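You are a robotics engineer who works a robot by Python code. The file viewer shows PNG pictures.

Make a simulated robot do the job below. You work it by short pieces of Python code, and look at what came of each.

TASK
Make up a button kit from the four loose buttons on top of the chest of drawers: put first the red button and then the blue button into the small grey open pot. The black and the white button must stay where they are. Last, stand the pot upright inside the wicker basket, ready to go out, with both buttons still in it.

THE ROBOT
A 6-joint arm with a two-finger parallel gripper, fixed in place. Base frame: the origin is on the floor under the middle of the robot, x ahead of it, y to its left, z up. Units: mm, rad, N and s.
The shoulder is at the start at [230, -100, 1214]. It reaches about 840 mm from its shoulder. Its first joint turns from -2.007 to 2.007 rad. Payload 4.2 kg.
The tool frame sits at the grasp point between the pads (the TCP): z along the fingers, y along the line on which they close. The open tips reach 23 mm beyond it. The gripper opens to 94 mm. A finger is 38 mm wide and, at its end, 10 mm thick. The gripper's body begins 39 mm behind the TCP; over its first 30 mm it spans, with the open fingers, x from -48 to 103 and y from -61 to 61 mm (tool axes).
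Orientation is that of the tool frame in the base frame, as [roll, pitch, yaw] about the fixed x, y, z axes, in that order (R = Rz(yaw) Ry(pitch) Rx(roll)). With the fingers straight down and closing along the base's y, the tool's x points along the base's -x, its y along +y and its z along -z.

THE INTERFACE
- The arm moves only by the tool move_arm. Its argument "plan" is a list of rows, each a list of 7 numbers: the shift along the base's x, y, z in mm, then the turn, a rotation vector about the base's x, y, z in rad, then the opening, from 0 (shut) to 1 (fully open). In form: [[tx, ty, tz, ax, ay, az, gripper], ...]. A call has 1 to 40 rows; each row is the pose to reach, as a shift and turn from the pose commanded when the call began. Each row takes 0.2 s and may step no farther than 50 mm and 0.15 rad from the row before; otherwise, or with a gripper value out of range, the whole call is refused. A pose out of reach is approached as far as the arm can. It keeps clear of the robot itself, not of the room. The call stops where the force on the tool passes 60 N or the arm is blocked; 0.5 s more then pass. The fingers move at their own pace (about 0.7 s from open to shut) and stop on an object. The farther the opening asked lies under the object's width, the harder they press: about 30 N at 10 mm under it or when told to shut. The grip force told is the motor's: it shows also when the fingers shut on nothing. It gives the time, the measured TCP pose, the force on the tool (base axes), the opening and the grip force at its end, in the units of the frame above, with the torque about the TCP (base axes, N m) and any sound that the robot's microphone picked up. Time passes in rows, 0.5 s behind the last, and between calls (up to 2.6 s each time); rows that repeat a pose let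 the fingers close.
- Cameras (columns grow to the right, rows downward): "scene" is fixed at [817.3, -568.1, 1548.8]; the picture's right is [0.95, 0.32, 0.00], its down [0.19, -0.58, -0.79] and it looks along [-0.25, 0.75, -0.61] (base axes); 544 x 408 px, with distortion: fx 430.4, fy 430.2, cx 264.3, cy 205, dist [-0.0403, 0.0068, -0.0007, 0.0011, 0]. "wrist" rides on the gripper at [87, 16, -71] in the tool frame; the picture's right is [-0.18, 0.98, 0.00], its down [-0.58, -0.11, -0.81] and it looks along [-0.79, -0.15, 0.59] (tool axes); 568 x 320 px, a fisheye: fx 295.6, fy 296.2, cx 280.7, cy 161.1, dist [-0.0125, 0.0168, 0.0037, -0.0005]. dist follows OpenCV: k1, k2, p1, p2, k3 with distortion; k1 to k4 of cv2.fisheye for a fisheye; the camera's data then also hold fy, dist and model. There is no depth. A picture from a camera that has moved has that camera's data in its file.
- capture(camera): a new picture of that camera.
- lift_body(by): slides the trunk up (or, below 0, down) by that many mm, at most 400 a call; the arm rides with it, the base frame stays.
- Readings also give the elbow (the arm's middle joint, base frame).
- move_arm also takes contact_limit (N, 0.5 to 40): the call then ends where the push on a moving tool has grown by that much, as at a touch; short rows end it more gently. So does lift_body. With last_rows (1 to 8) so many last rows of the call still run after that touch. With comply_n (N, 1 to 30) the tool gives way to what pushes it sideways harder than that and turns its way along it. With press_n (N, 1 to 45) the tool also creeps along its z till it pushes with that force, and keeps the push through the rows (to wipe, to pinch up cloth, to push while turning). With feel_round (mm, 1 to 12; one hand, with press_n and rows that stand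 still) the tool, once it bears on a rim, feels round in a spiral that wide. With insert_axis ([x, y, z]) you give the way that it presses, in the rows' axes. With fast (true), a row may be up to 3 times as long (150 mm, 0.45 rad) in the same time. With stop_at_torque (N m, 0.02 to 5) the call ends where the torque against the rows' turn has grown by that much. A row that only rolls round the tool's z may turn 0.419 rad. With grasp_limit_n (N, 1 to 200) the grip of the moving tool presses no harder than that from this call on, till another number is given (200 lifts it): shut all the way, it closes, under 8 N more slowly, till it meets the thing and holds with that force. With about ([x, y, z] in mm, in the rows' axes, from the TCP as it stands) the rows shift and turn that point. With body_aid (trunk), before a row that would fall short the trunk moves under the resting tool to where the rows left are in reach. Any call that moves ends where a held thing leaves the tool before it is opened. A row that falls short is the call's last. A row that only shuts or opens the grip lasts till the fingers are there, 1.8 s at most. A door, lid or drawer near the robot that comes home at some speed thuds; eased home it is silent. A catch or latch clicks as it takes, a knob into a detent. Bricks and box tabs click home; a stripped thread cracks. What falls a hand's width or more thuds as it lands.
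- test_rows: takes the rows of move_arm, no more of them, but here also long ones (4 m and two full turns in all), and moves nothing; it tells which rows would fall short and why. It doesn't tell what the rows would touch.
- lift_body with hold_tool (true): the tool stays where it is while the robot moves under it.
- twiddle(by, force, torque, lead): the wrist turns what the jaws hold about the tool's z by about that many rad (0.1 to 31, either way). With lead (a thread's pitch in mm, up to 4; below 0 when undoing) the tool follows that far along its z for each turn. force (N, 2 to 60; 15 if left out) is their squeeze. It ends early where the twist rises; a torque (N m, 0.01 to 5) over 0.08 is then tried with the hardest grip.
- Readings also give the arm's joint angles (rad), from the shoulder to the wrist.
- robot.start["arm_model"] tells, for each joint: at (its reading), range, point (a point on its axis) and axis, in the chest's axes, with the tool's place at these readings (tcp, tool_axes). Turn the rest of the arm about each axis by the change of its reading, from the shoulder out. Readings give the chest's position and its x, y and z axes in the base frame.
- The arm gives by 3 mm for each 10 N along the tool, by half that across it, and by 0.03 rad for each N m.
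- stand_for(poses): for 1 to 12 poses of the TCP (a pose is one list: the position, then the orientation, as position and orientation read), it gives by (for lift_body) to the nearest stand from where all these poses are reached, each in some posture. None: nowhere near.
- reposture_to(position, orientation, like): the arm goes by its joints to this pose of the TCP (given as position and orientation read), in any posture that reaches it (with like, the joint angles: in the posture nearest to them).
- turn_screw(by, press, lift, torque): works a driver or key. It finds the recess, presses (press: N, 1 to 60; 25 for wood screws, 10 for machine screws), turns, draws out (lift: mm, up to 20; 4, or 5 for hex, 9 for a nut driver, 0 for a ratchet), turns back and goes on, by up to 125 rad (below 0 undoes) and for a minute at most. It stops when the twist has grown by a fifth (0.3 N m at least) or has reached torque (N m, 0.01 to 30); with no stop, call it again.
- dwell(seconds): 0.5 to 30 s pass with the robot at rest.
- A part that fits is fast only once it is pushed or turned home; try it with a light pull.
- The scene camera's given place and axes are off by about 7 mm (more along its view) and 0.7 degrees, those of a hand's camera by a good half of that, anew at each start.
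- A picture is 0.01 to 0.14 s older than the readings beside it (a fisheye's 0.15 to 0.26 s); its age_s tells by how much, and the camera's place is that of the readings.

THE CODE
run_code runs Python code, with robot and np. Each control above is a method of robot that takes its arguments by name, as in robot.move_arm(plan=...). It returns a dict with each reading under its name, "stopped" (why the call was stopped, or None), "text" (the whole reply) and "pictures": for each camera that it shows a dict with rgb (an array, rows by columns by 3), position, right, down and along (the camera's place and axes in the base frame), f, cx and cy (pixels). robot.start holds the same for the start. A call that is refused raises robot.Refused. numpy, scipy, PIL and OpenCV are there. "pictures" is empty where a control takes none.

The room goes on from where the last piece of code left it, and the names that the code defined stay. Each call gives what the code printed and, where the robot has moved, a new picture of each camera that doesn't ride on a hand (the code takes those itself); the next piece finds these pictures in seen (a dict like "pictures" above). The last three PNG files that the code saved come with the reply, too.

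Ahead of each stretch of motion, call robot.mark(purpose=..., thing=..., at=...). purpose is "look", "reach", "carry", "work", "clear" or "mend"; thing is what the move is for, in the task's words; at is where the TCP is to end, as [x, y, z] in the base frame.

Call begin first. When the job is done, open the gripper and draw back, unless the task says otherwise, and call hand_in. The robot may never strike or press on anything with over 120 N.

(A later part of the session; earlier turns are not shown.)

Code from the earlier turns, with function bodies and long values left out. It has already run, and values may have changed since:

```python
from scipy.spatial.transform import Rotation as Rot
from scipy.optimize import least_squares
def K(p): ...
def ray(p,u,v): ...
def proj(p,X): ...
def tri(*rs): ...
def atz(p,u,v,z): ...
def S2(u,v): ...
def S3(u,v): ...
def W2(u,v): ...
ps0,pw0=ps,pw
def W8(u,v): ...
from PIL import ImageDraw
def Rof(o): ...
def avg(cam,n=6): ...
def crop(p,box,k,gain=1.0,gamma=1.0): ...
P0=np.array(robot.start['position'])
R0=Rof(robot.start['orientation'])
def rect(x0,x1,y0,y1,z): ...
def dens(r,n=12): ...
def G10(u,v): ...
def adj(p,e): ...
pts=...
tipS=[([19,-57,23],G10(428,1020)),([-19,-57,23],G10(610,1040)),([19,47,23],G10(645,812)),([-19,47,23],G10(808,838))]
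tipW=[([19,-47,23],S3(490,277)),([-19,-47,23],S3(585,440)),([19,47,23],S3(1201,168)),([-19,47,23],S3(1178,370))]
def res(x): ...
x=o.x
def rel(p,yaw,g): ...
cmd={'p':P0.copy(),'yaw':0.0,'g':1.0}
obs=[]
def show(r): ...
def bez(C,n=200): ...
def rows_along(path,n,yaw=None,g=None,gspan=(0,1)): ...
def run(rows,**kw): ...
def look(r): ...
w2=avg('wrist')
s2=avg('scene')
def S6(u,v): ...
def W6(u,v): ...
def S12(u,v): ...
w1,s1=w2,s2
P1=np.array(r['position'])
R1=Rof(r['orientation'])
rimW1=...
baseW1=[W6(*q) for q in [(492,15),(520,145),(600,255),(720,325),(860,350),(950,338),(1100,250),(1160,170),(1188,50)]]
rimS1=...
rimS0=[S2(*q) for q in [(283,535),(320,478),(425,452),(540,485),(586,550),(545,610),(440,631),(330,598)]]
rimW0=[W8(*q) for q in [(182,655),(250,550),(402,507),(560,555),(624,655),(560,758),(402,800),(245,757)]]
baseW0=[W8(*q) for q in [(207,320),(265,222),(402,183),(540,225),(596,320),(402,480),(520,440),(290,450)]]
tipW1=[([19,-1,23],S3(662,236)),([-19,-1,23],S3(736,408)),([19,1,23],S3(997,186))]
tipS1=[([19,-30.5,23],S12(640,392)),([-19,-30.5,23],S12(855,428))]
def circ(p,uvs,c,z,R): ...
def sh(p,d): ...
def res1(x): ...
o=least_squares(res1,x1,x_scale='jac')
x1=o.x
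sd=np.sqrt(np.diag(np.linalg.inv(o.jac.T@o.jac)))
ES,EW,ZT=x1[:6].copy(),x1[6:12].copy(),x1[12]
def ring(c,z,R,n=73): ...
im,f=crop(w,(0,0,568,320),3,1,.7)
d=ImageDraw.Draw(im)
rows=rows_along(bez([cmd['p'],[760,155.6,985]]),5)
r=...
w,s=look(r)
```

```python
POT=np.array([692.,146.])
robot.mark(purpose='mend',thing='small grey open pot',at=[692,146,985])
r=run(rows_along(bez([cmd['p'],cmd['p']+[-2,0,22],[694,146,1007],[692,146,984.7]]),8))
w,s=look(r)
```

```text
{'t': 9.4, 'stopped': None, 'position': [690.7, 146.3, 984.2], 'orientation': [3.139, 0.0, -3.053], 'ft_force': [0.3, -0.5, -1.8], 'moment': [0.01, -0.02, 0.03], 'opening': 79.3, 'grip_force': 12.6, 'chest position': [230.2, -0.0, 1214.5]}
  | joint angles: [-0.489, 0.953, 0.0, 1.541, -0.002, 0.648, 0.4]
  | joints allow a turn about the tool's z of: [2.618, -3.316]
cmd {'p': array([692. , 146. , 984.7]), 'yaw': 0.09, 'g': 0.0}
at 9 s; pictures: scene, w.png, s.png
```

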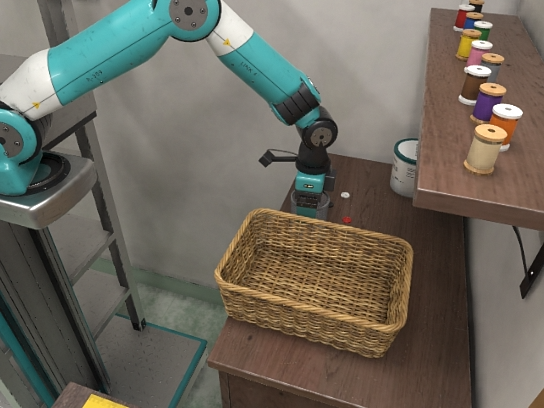

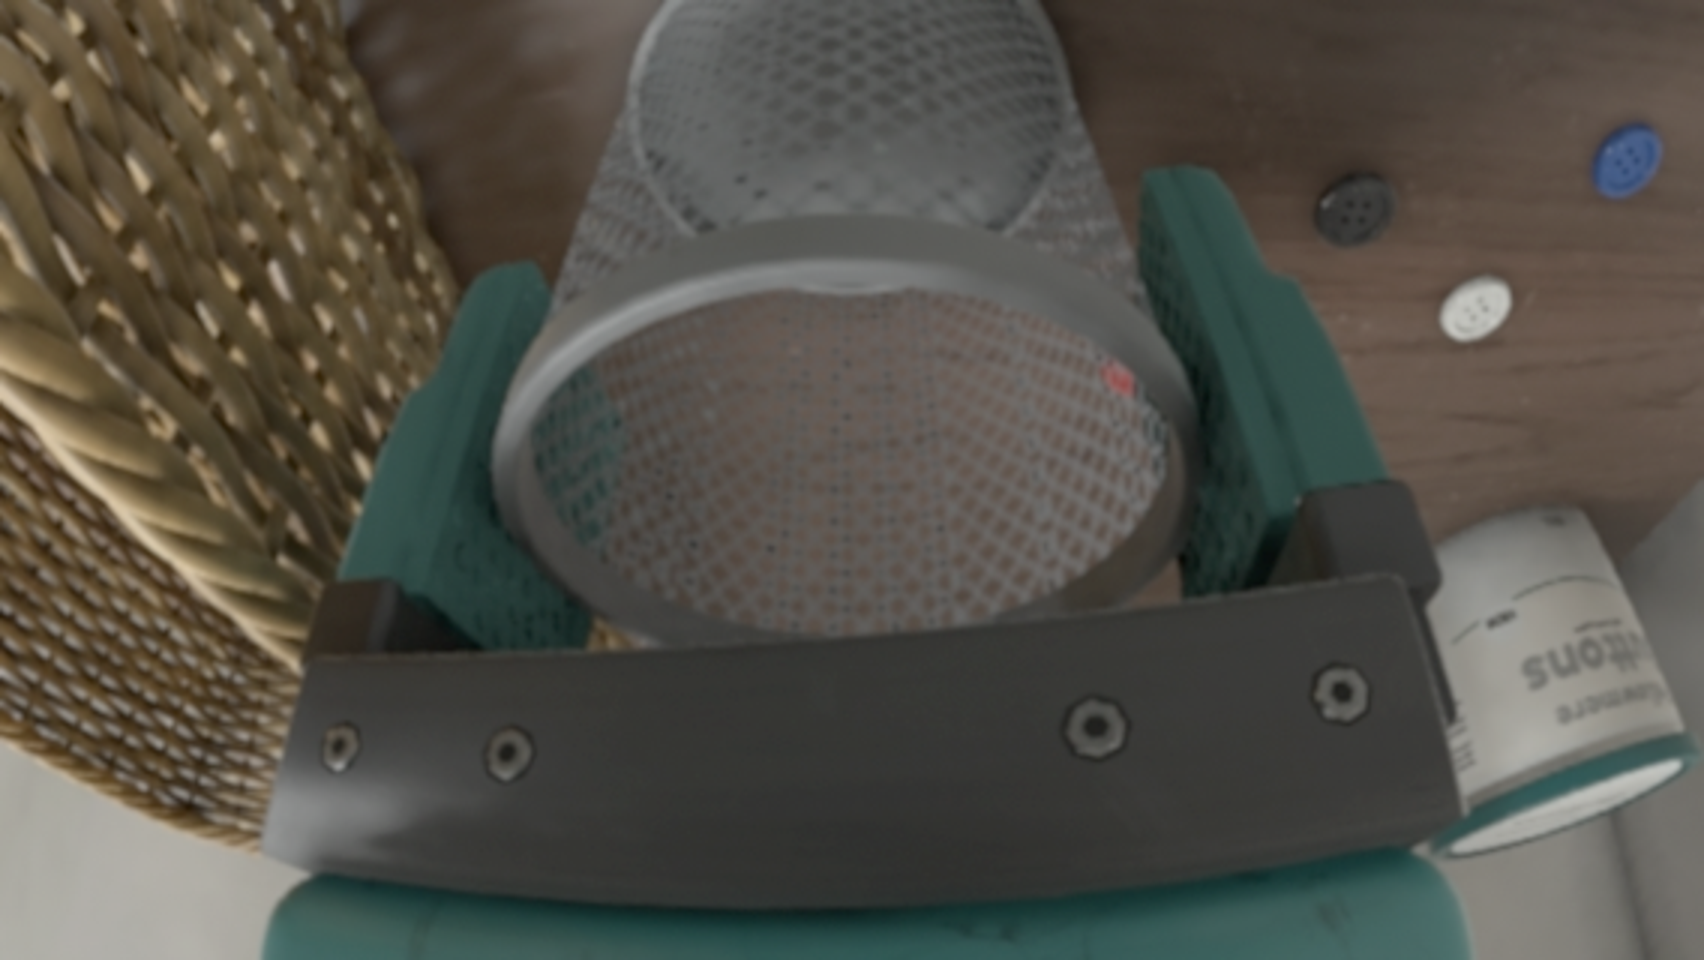

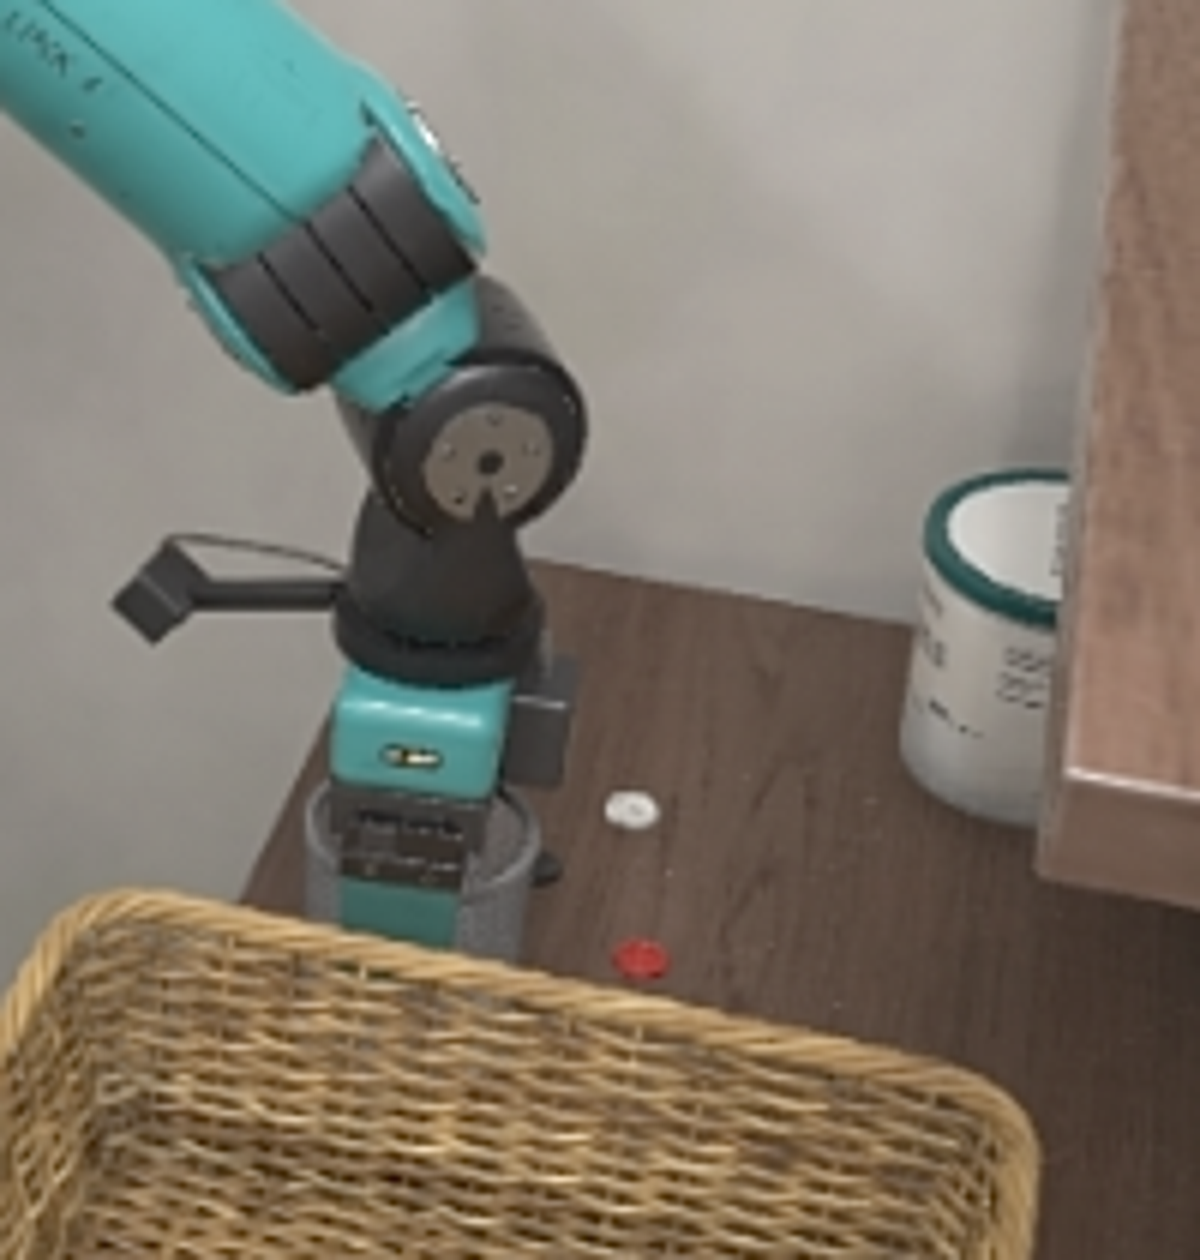

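```python
np.set_printoptions(precision=1,suppress=True)
Wc=[adj(o_['w'],EW) for o_ in obs]
print('red',tri(ray(Wc[0],*S3(857,19)),ray(Wc[1],*S3(1089,39)),ray(Wc[2],*S3(1142,139)),ray(adj(pw0,EW),*W8(731,520))))
print('white',tri(ray(Wc[2],*S3(1546,89)),ray(Wc[3],*S3(1476,309)),ray(adj(pw0,EW),*W8(1145,414))))
for z in (899,901,903):
    print(z,'red',atz(Wc[0],*S3(857,19),z),atz(Wc[1],*S3(1089,39),z),atz(Wc[2],*S3(1142,139),z),'white',atz(Wc[2],*S3(1546,89),z),atz(Wc[3],*S3(1476,309),z),'blue',atz(Wc[3],*S3(1628,160),z),'black',atz(Wc[3],*S3(1355,209),z))
print('red dia',np.linalg.norm(atz(Wc[0],*W6(1260,39),901)-atz(Wc[0],*W6(1451,39),901)))
```

```text
red (array([770.6, 214.4, 897.9]), [1.5, 1.2, 0.6, 0.9])
white (array([748. , 308.5, 901.3]), [0.6, 0.6, 1.0])
899 red [771.7 214.5 899. ] [768.8 214.1 899. ] [770.  214.7 899. ] white [749.6 311.5 899. ] [750.9 310.9 899. ] blue [697.9 339.1 899. ] black [719.6 259.8 899. ]
901 red [770.9 214.6 901. ] [767.9 213.6 901. ] [768.7 214.  901. ] white [748.6 309.6 901. ] [749.1 308.8 901. ] blue [696.7 336.6 901. ] black [718.2 258.4 901. ]
903 red [770.  214.7 903. ] [766.9 213.1 903. ] [767.5 213.3 903. ] white [747.6 307.7 903. ] [747.2 306.8 903. ] blue [695.5 334.2 903. ] black [716.7 257.  903. ]
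red dia 21.487950555785893
at 9 s; pictures: none, as the robot has not moved
```

```python
robot.mark(purpose='clear',thing='small grey open pot',at=[692,146,1025])
r=run([[0,0,0,0,0,0,1.0]])
assert r['opening']>90
robot.mark(purpose='reach',thing='red button',at=[770,214,921])
p=cmd['p'].copy();A=np.array([692,146,1022.]);B=np.array([770.3,214.2,1008]);T=np.array([770.3,214.2,933])
path=np.vstack([bez([p,A]),bez([A,A+[0,0,32],B+[0,0,52],B]),bez([B,T])])
rows=rows_along(path,13,g=.42,gspan=(.25,.6));print(np.array(rows)[:,[0,1,2,6]]+[*p,0])
r=run(rows)
w,s=look(r)
```

```text
{'t': 9.9, 'stopped': None, 'position': [690.8, 146.3, 984.1], 'orientation': [3.139, 0.0, -3.053], 'ft_force': [1.1, 0.8, -0.6], 'moment': [-0.02, -0.02, 0.02], 'opening': 94.0, 'grip_force': 0.0, 'chest position': [230.2, -0.0, 1214.5]}
  | mean force: [0.01, 0.35, -0.18]
  | joint angles: [-0.489, 0.953, 0.0, 1.541, -0.002, 0.648, 0.4]
  | joints allow a turn about the tool's z of: [2.618, -3.316]
cmd {'p': array([692. , 146. , 984.7]), 'yaw': 0.09, 'g': 1.0}
[[ 692.   146.   988.3    1. ]
 [ 692.   146.   998.8    1. ]
 [ 692.   146.  1015.7    1. ]
 [ 697.6  150.9 1035.5    1. ]
 [ 715.9  166.8 1045.2    0.9]
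 [ 737.6  185.7 1045.8    0.7]
 [ 758.6  204.  1036.1    0.5]
 [ 770.1  214.  1012.6    0.4]
 [ 770.3  214.2  986.3    0.4]
 [ 770.3  214.2  964.     0.4]
 [ 770.3  214.2  947.1    0.4]
 [ 770.3  214.2  936.6    0.4]
 [ 770.3  214.2  933.     0.4]]
{'t': 13.0, 'stopped': None, 'position': [769.1, 214.8, 931.6], 'orientation': [-3.14, -0.001, -3.054], 'ft_force': [-0.2, -0.2, -0.2], 'moment': [0.01, 0.02, 0.0], 'opening': 51.0, 'grip_force': 0.0, 'chest position': [230.2, -0.0, 1214.5]}
  | joint angles: [-0.527, 1.346, 0.0, 0.836, 0.002, 0.963, 0.436]
  | joints allow a turn about the tool's z of: [2.443, -3.316]
cmd {'p': array([770.3, 214.2, 933. ]), 'yaw': 0.09, 'g': 0.41999999999999993}
at 13 s; pictures: scene, w.png, s.png
```

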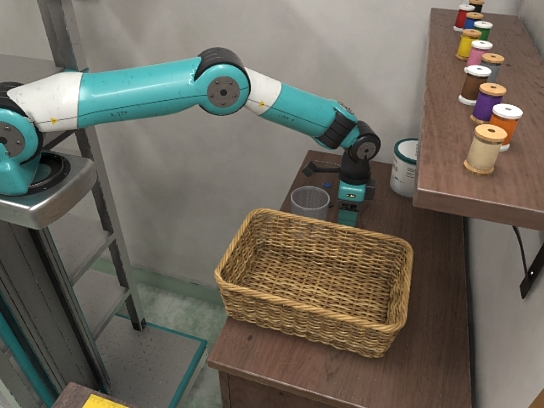

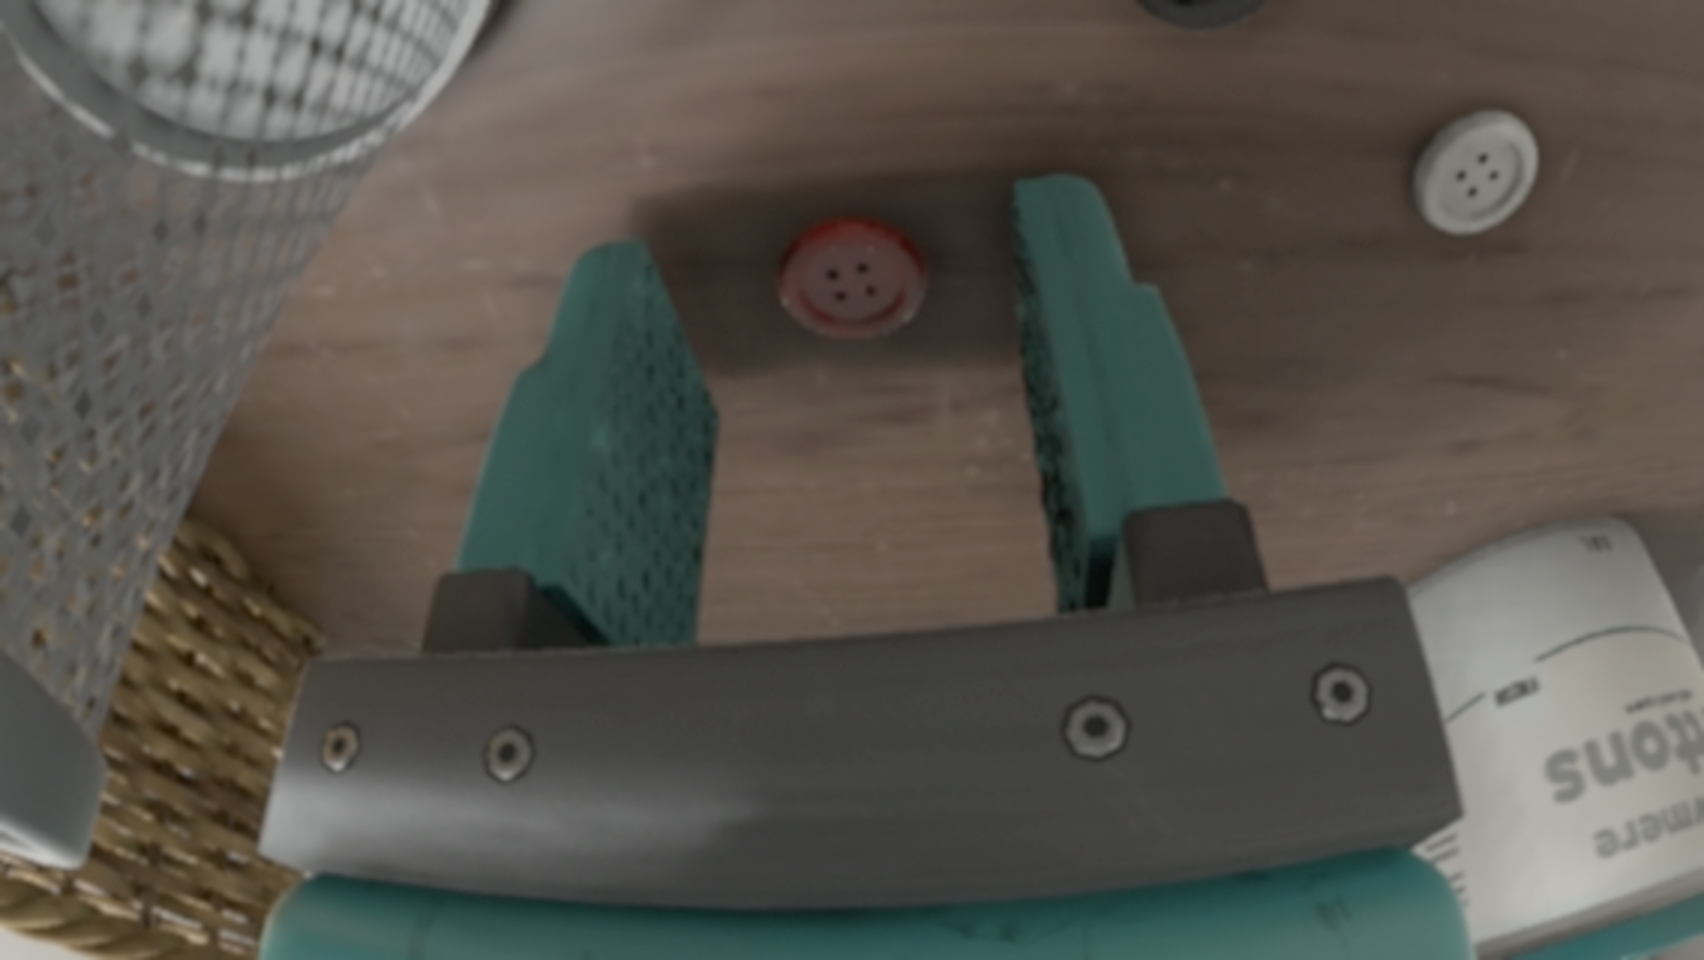

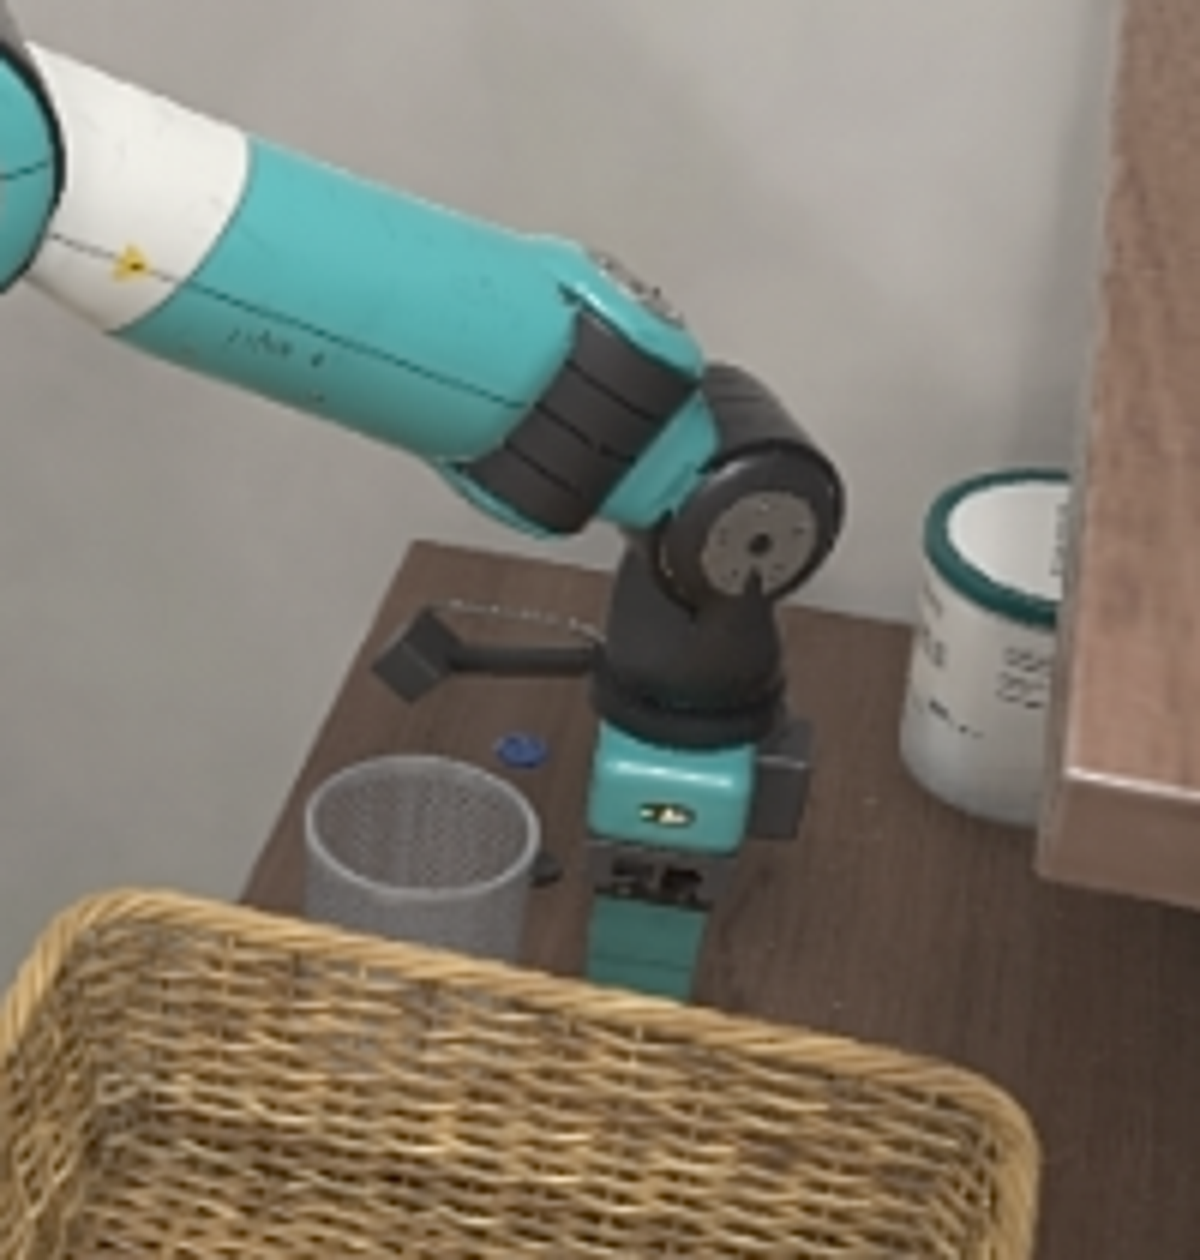

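```python
Wc=[adj(o_['w'],EW) for o_ in obs]
print('red',tri(ray(Wc[0],*S3(857,19)),ray(Wc[1],*S3(1089,39)),ray(Wc[2],*S3(1142,139)),ray(Wc[4],*S3(851.5,282))))
print('white',tri(ray(Wc[2],*S3(1546,89)),ray(Wc[3],*S3(1476,309)),ray(Wc[4],*S3(1477.5,175))))
for z in (899,900,901,902): print(atz(Wc[4],*S3(851.5,282),z))
c=robot.capture(camera='wrist');print(c['text'])
crop(avg('wrist'),(200,40,380,150),8,1.3,.7)[0].save('w.png')
```

```text
red (array([769.4, 214.2, 901.4]), [1.3, 1.6, 0.8, 1.1])
white (array([749.2, 309.9, 901.5]), [0.8, 1.1, 1.7])
[772.9 214.1 899. ]
[772.1 214.2 900. ]
[771.2 214.2 901. ]
[770.4 214.3 902. ]
taken
at 13 s; pictures: w.png
```

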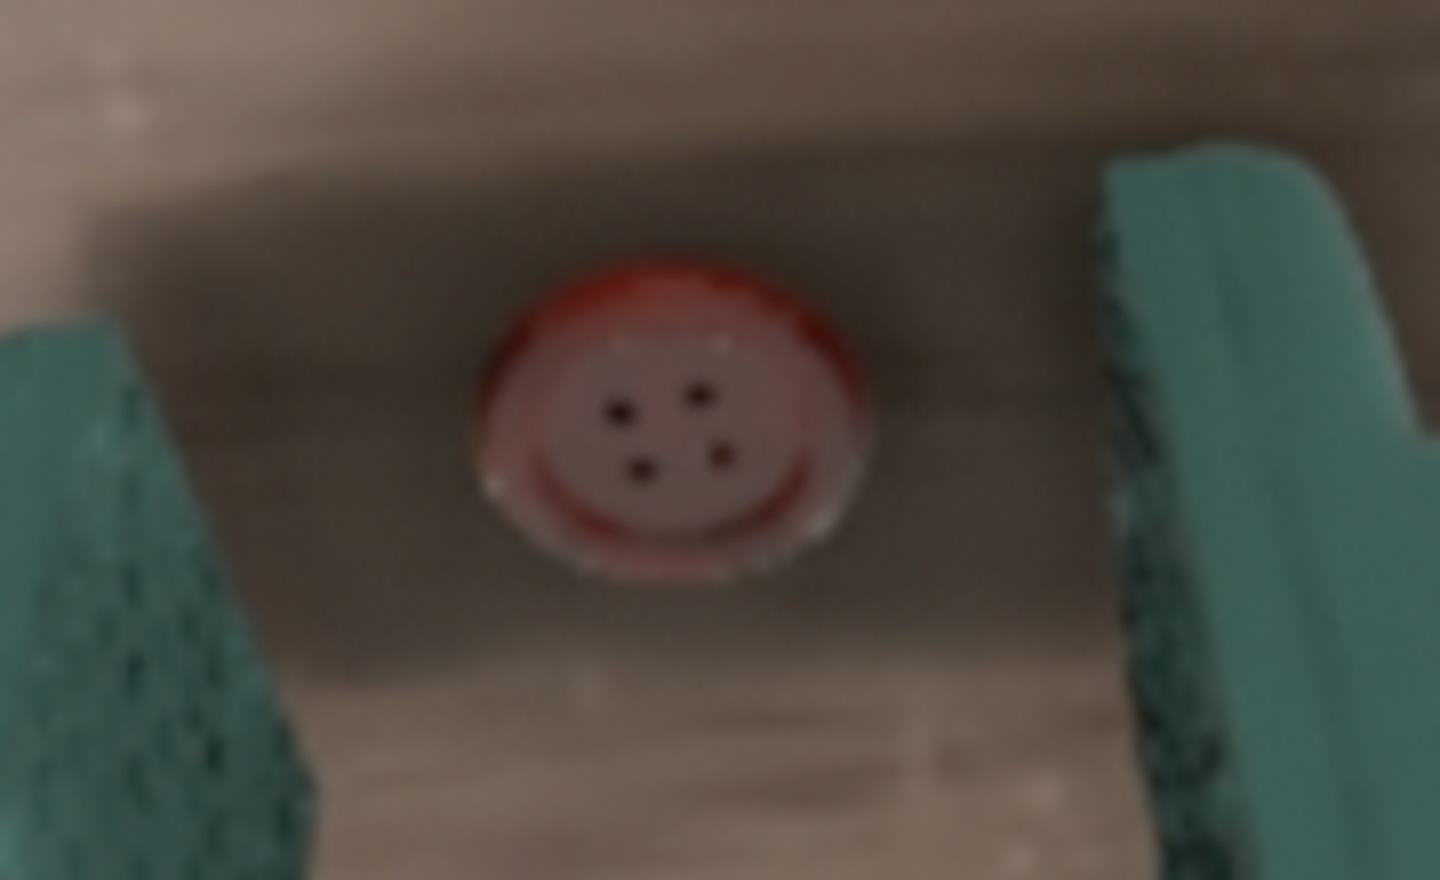

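```python
rows=[[0,-.3,-d,0,0,0,.42] for d in (3,6,8,9.5,10.5,11.5,12.5,13.5,14.5,15.5)]
r=run(rows,contact_limit=3)
w,s=look(r)
```

```text
{'t': 15.0, 'stopped': "stopped in row 6: the force on the tool changed by as much as was asked; the commanded pose now lies on the row's line, as far along as the tool got", 'position': [769.4, 214.6, 922.4], 'orientation': [-3.14, 0.001, -3.053], 'ft_force': [-0.1, -0.4, -0.2], 'moment': [0.02, 0.0, -0.02], 'opening': 39.2, 'grip_force': 0.0, 'chest position': [230.2, -0.0, 1214.5]}
  | joint angles: [-0.527, 1.368, 0.0, 0.813, 0.002, 0.962, 0.438]
  | joints allow a turn about the tool's z of: [2.443, -3.316]
  | stopped in row 6: the force on the tool changed by as much as was asked; the commanded pose now lies on the row's line, as far along as the tool got
cmd {'p': array([769.4, 214.6, 922.4]), 'yaw': 0.09, 'g': 0.42}
at 15 s; pictures: scene, w.png, s.png
```

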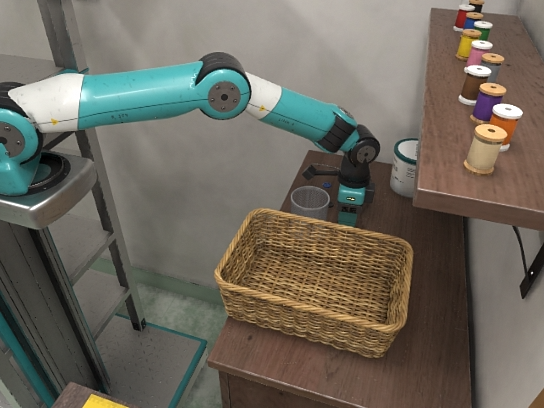

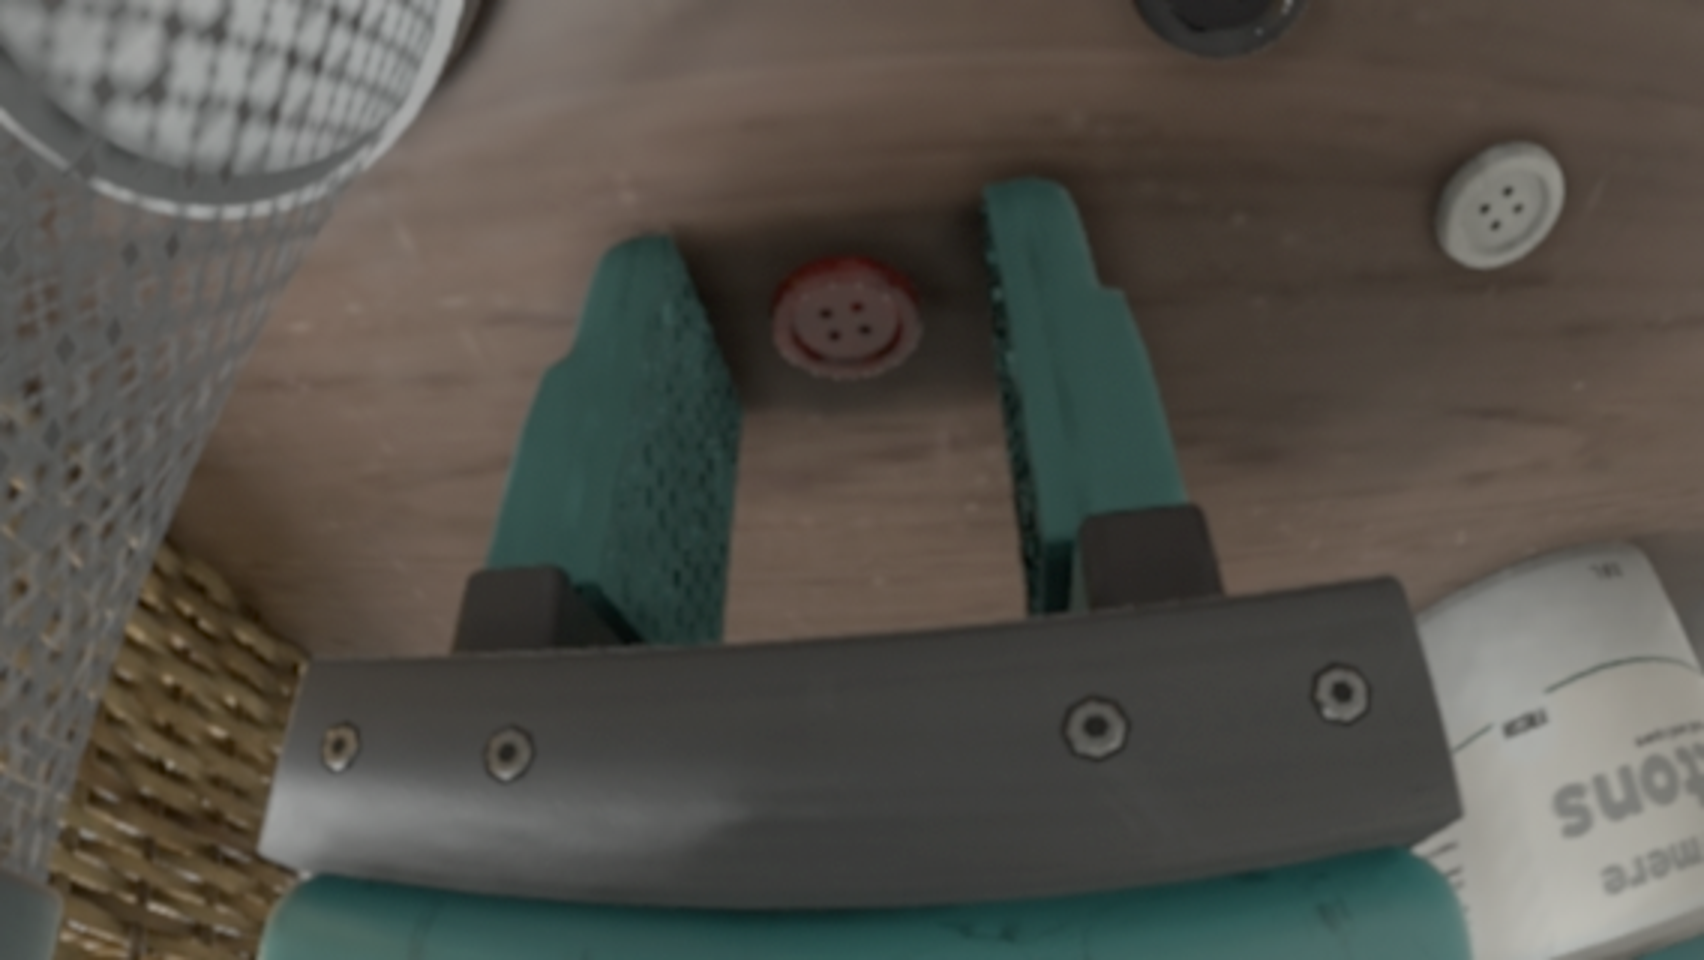

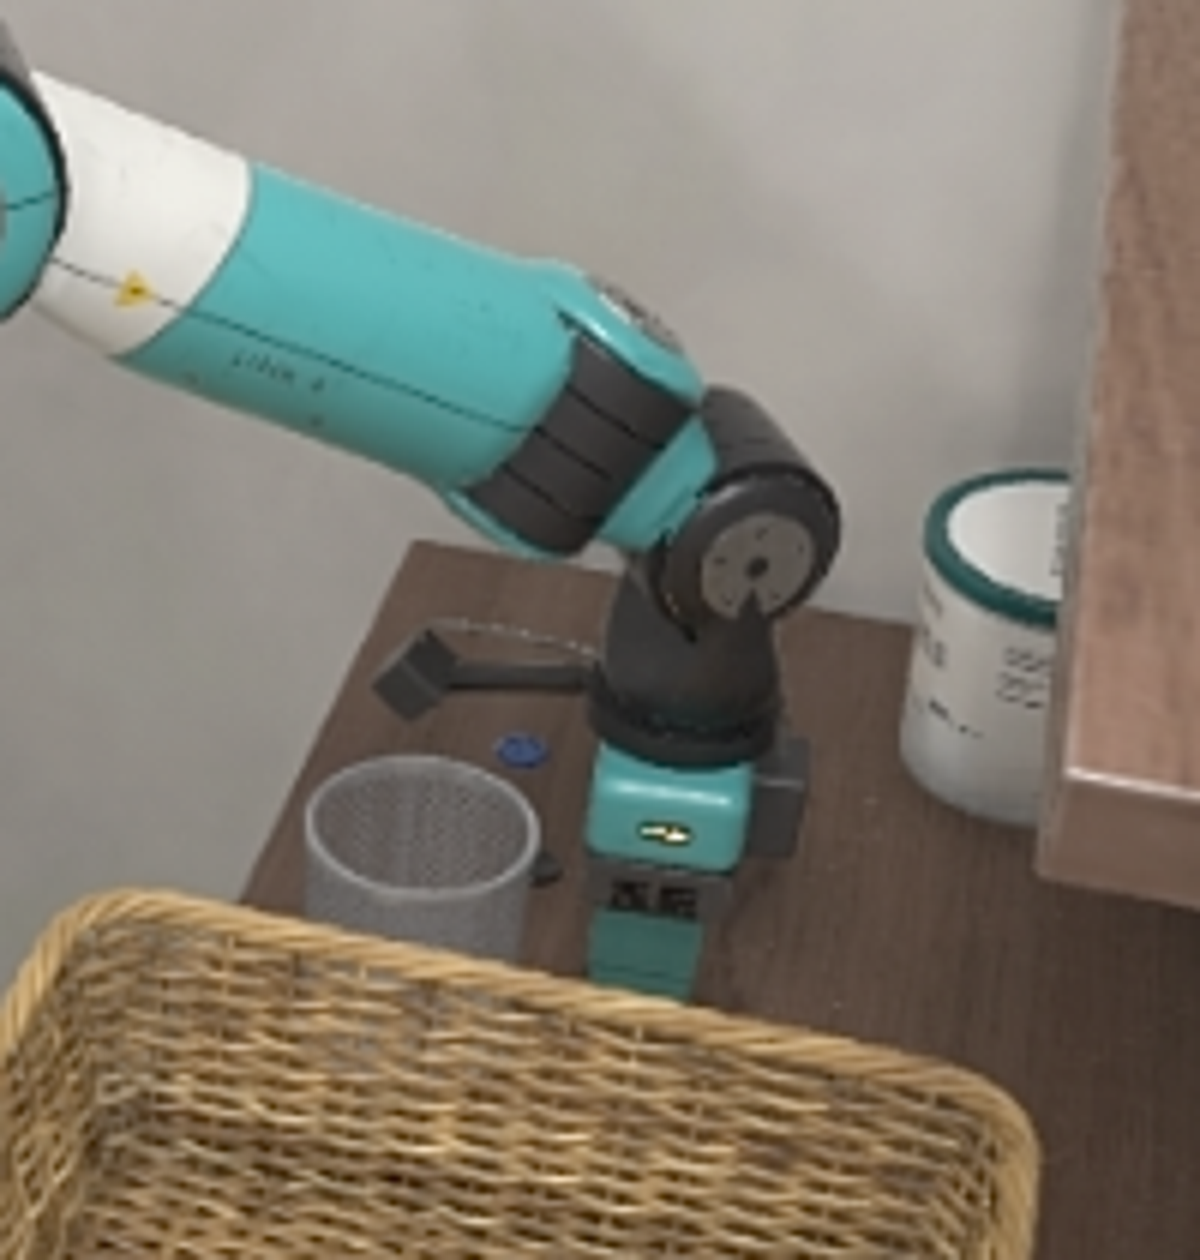

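```python
ZG=r['position'][2]
r=run([[0,0,0,0,0,0,0.0]],grasp_limit_n=12)
w,s=look(r)
```

```text
{'t': 16.3, 'stopped': None, 'position': [769.5, 214.9, 922.3], 'orientation': [-3.141, 0.001, -3.053], 'ft_force': [0.4, -0.2, 0.5], 'moment': [0.02, 0.03, 0.01], 'opening': 20.8, 'grip_force': 11.1, 'chest position': [230.2, -0.0, 1214.5]}
  | mean force: [-0.3, 0.16, 0.17]
  | joint angles: [-0.527, 1.37, 0.0, 0.812, 0.0, 0.962, 0.438]
  | joints allow a turn about the tool's z of: [2.443, -3.316]
cmd {'p': array([769.4, 214.6, 922.4]), 'yaw': 0.09, 'g': 0.0}
at 16 s; pictures: scene, w.png, s.png
```

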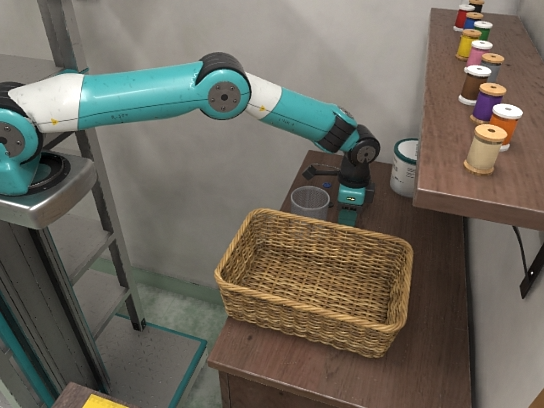

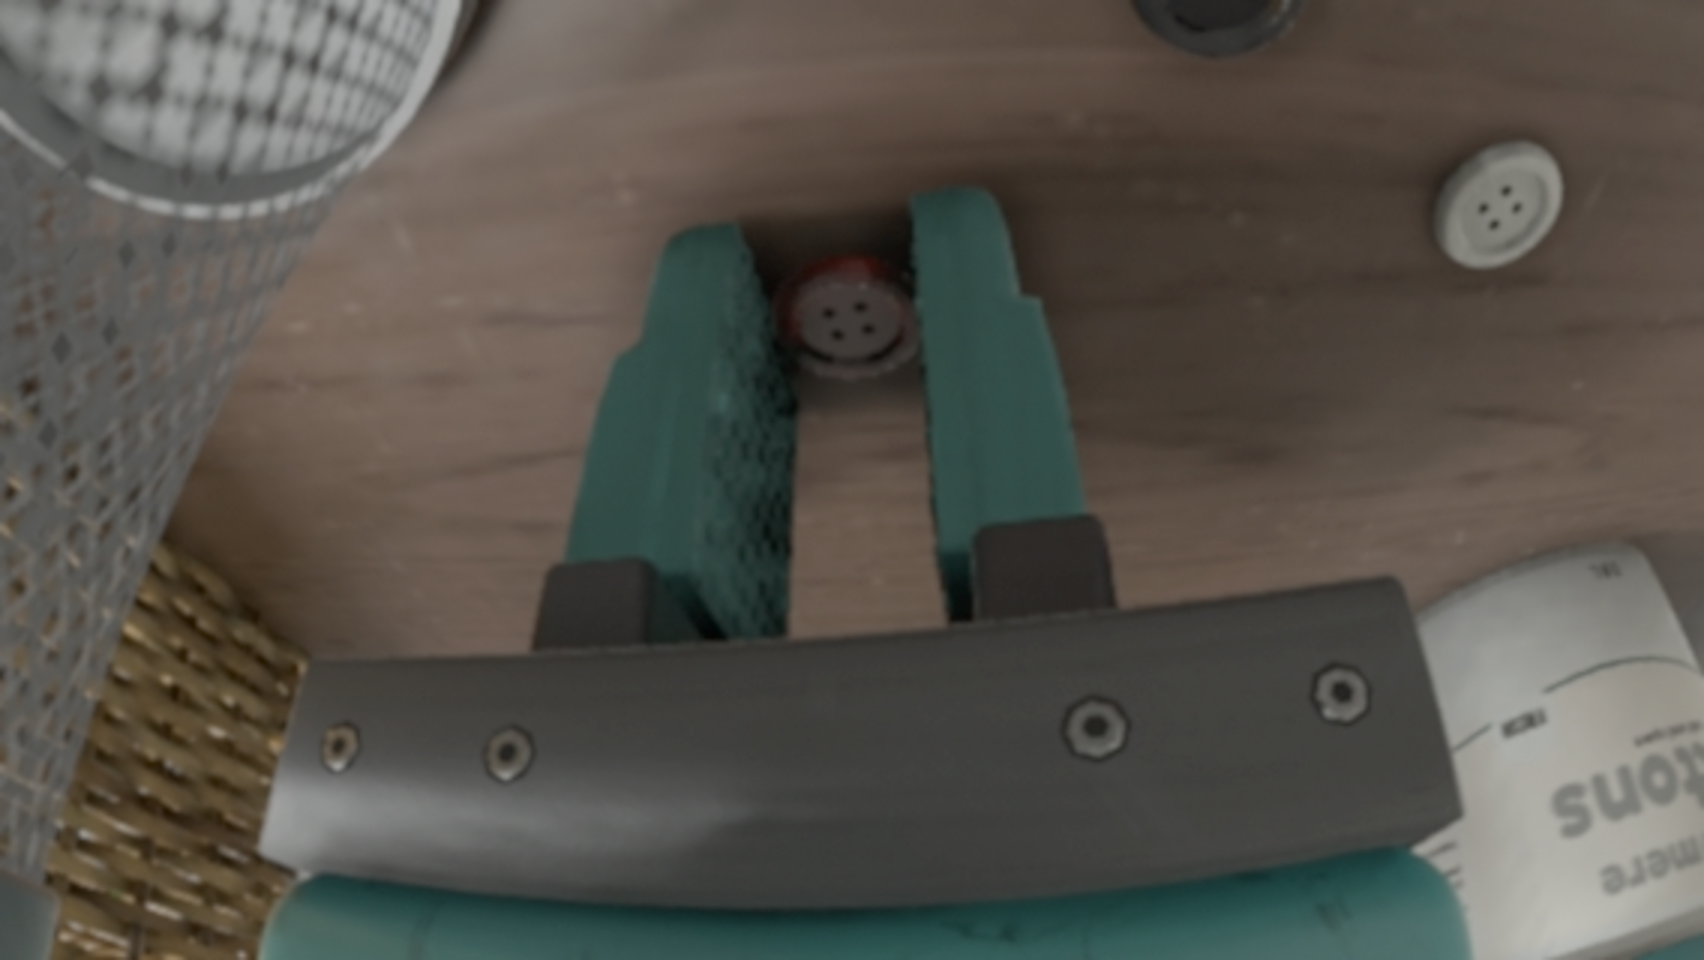

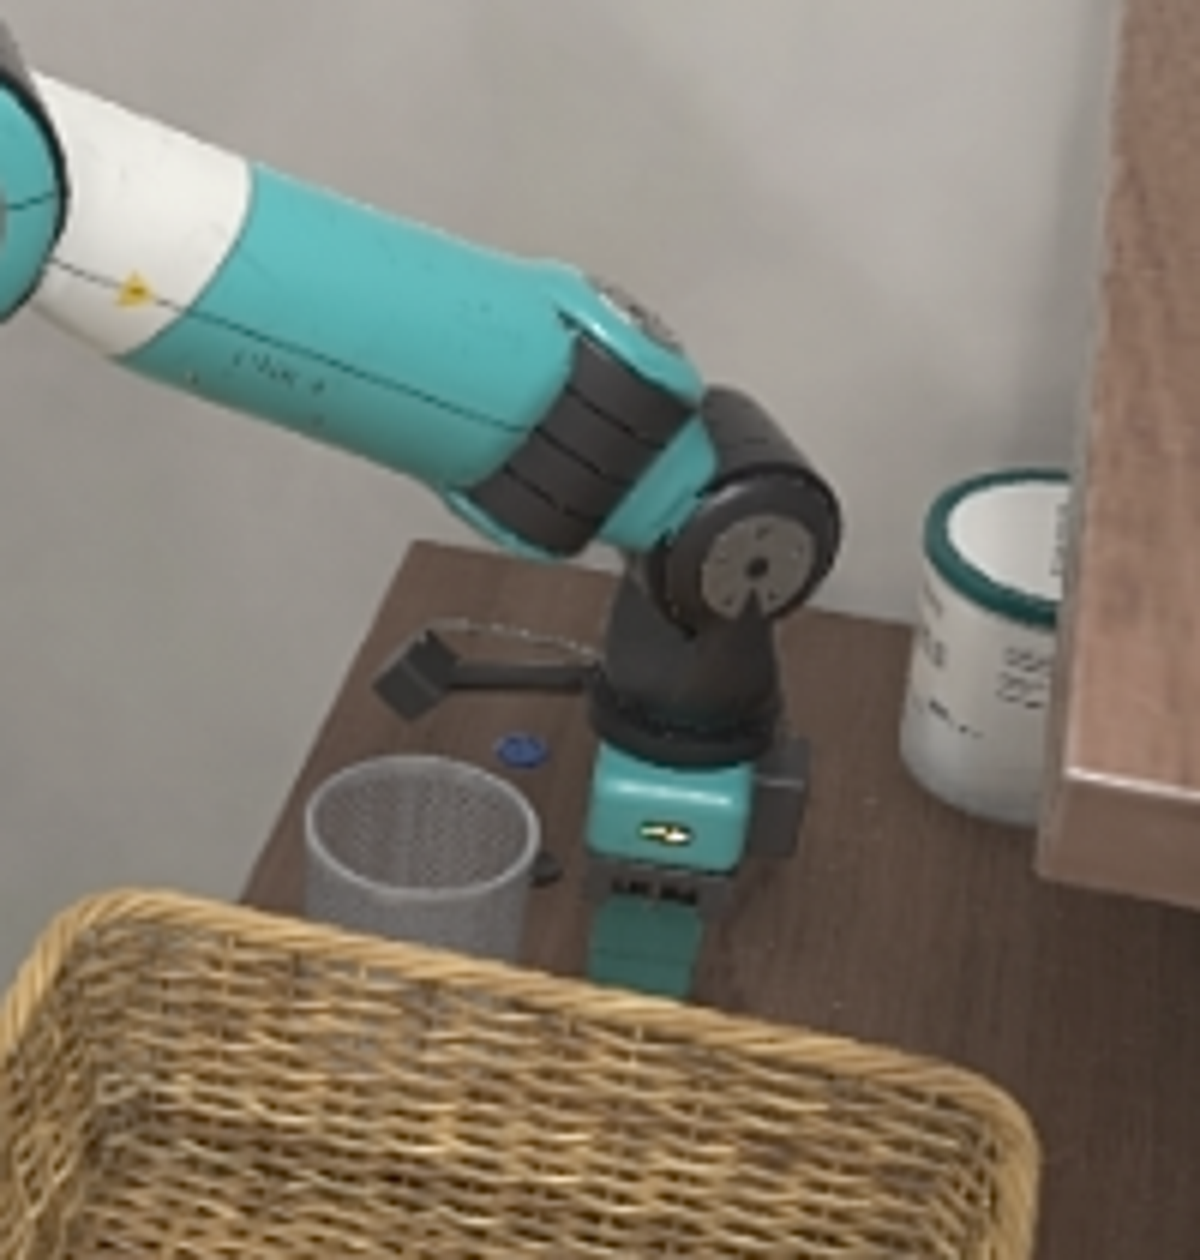

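```python
POT=np.array([691.,146.2])
robot.mark(purpose='carry',thing='red button',at=[691,146,976])
p=cmd['p'].copy();A=np.array([p[0],p[1],1005.]);B=np.array([*POT,1029])
path=np.vstack([bez([p,A]),bez([A,A+[0,0,52],B+[0,0,26],B])])
r=run(rows_along(path,12))
w,s=look(r)
def ringpic(w,c,z=996.8):
    im,f=crop(w,(0,0,568,320),3,1,.7);d=ImageDraw.Draw(im)
    d.line(f(proj(adj(w,EW),ring(c,z,39.6))),fill='red');im.save('w.png')
ringpic(w,POT)
```

```text
{'t': 19.1, 'stopped': None, 'position': [690.5, 146.3, 1029.6], 'orientation': [-3.14, -0.001, -3.053], 'ft_force': [0.4, 0.3, 0.0], 'moment': [-0.04, -0.02, -0.01], 'opening': 20.8, 'grip_force': 11.1, 'chest position': [230.2, -0.0, 1214.5]}
  | joint angles: [-0.49, 0.857, 0.0, 1.555, 0.0, 0.731, 0.401]
  | joints allow a turn about the tool's z of: [2.618, -3.316]
cmd {'p': array([ 691. ,  146.2, 1029. ]), 'yaw': 0.09, 'g': 0.0}
at 19 s; pictures: scene, s.png, w.png
```

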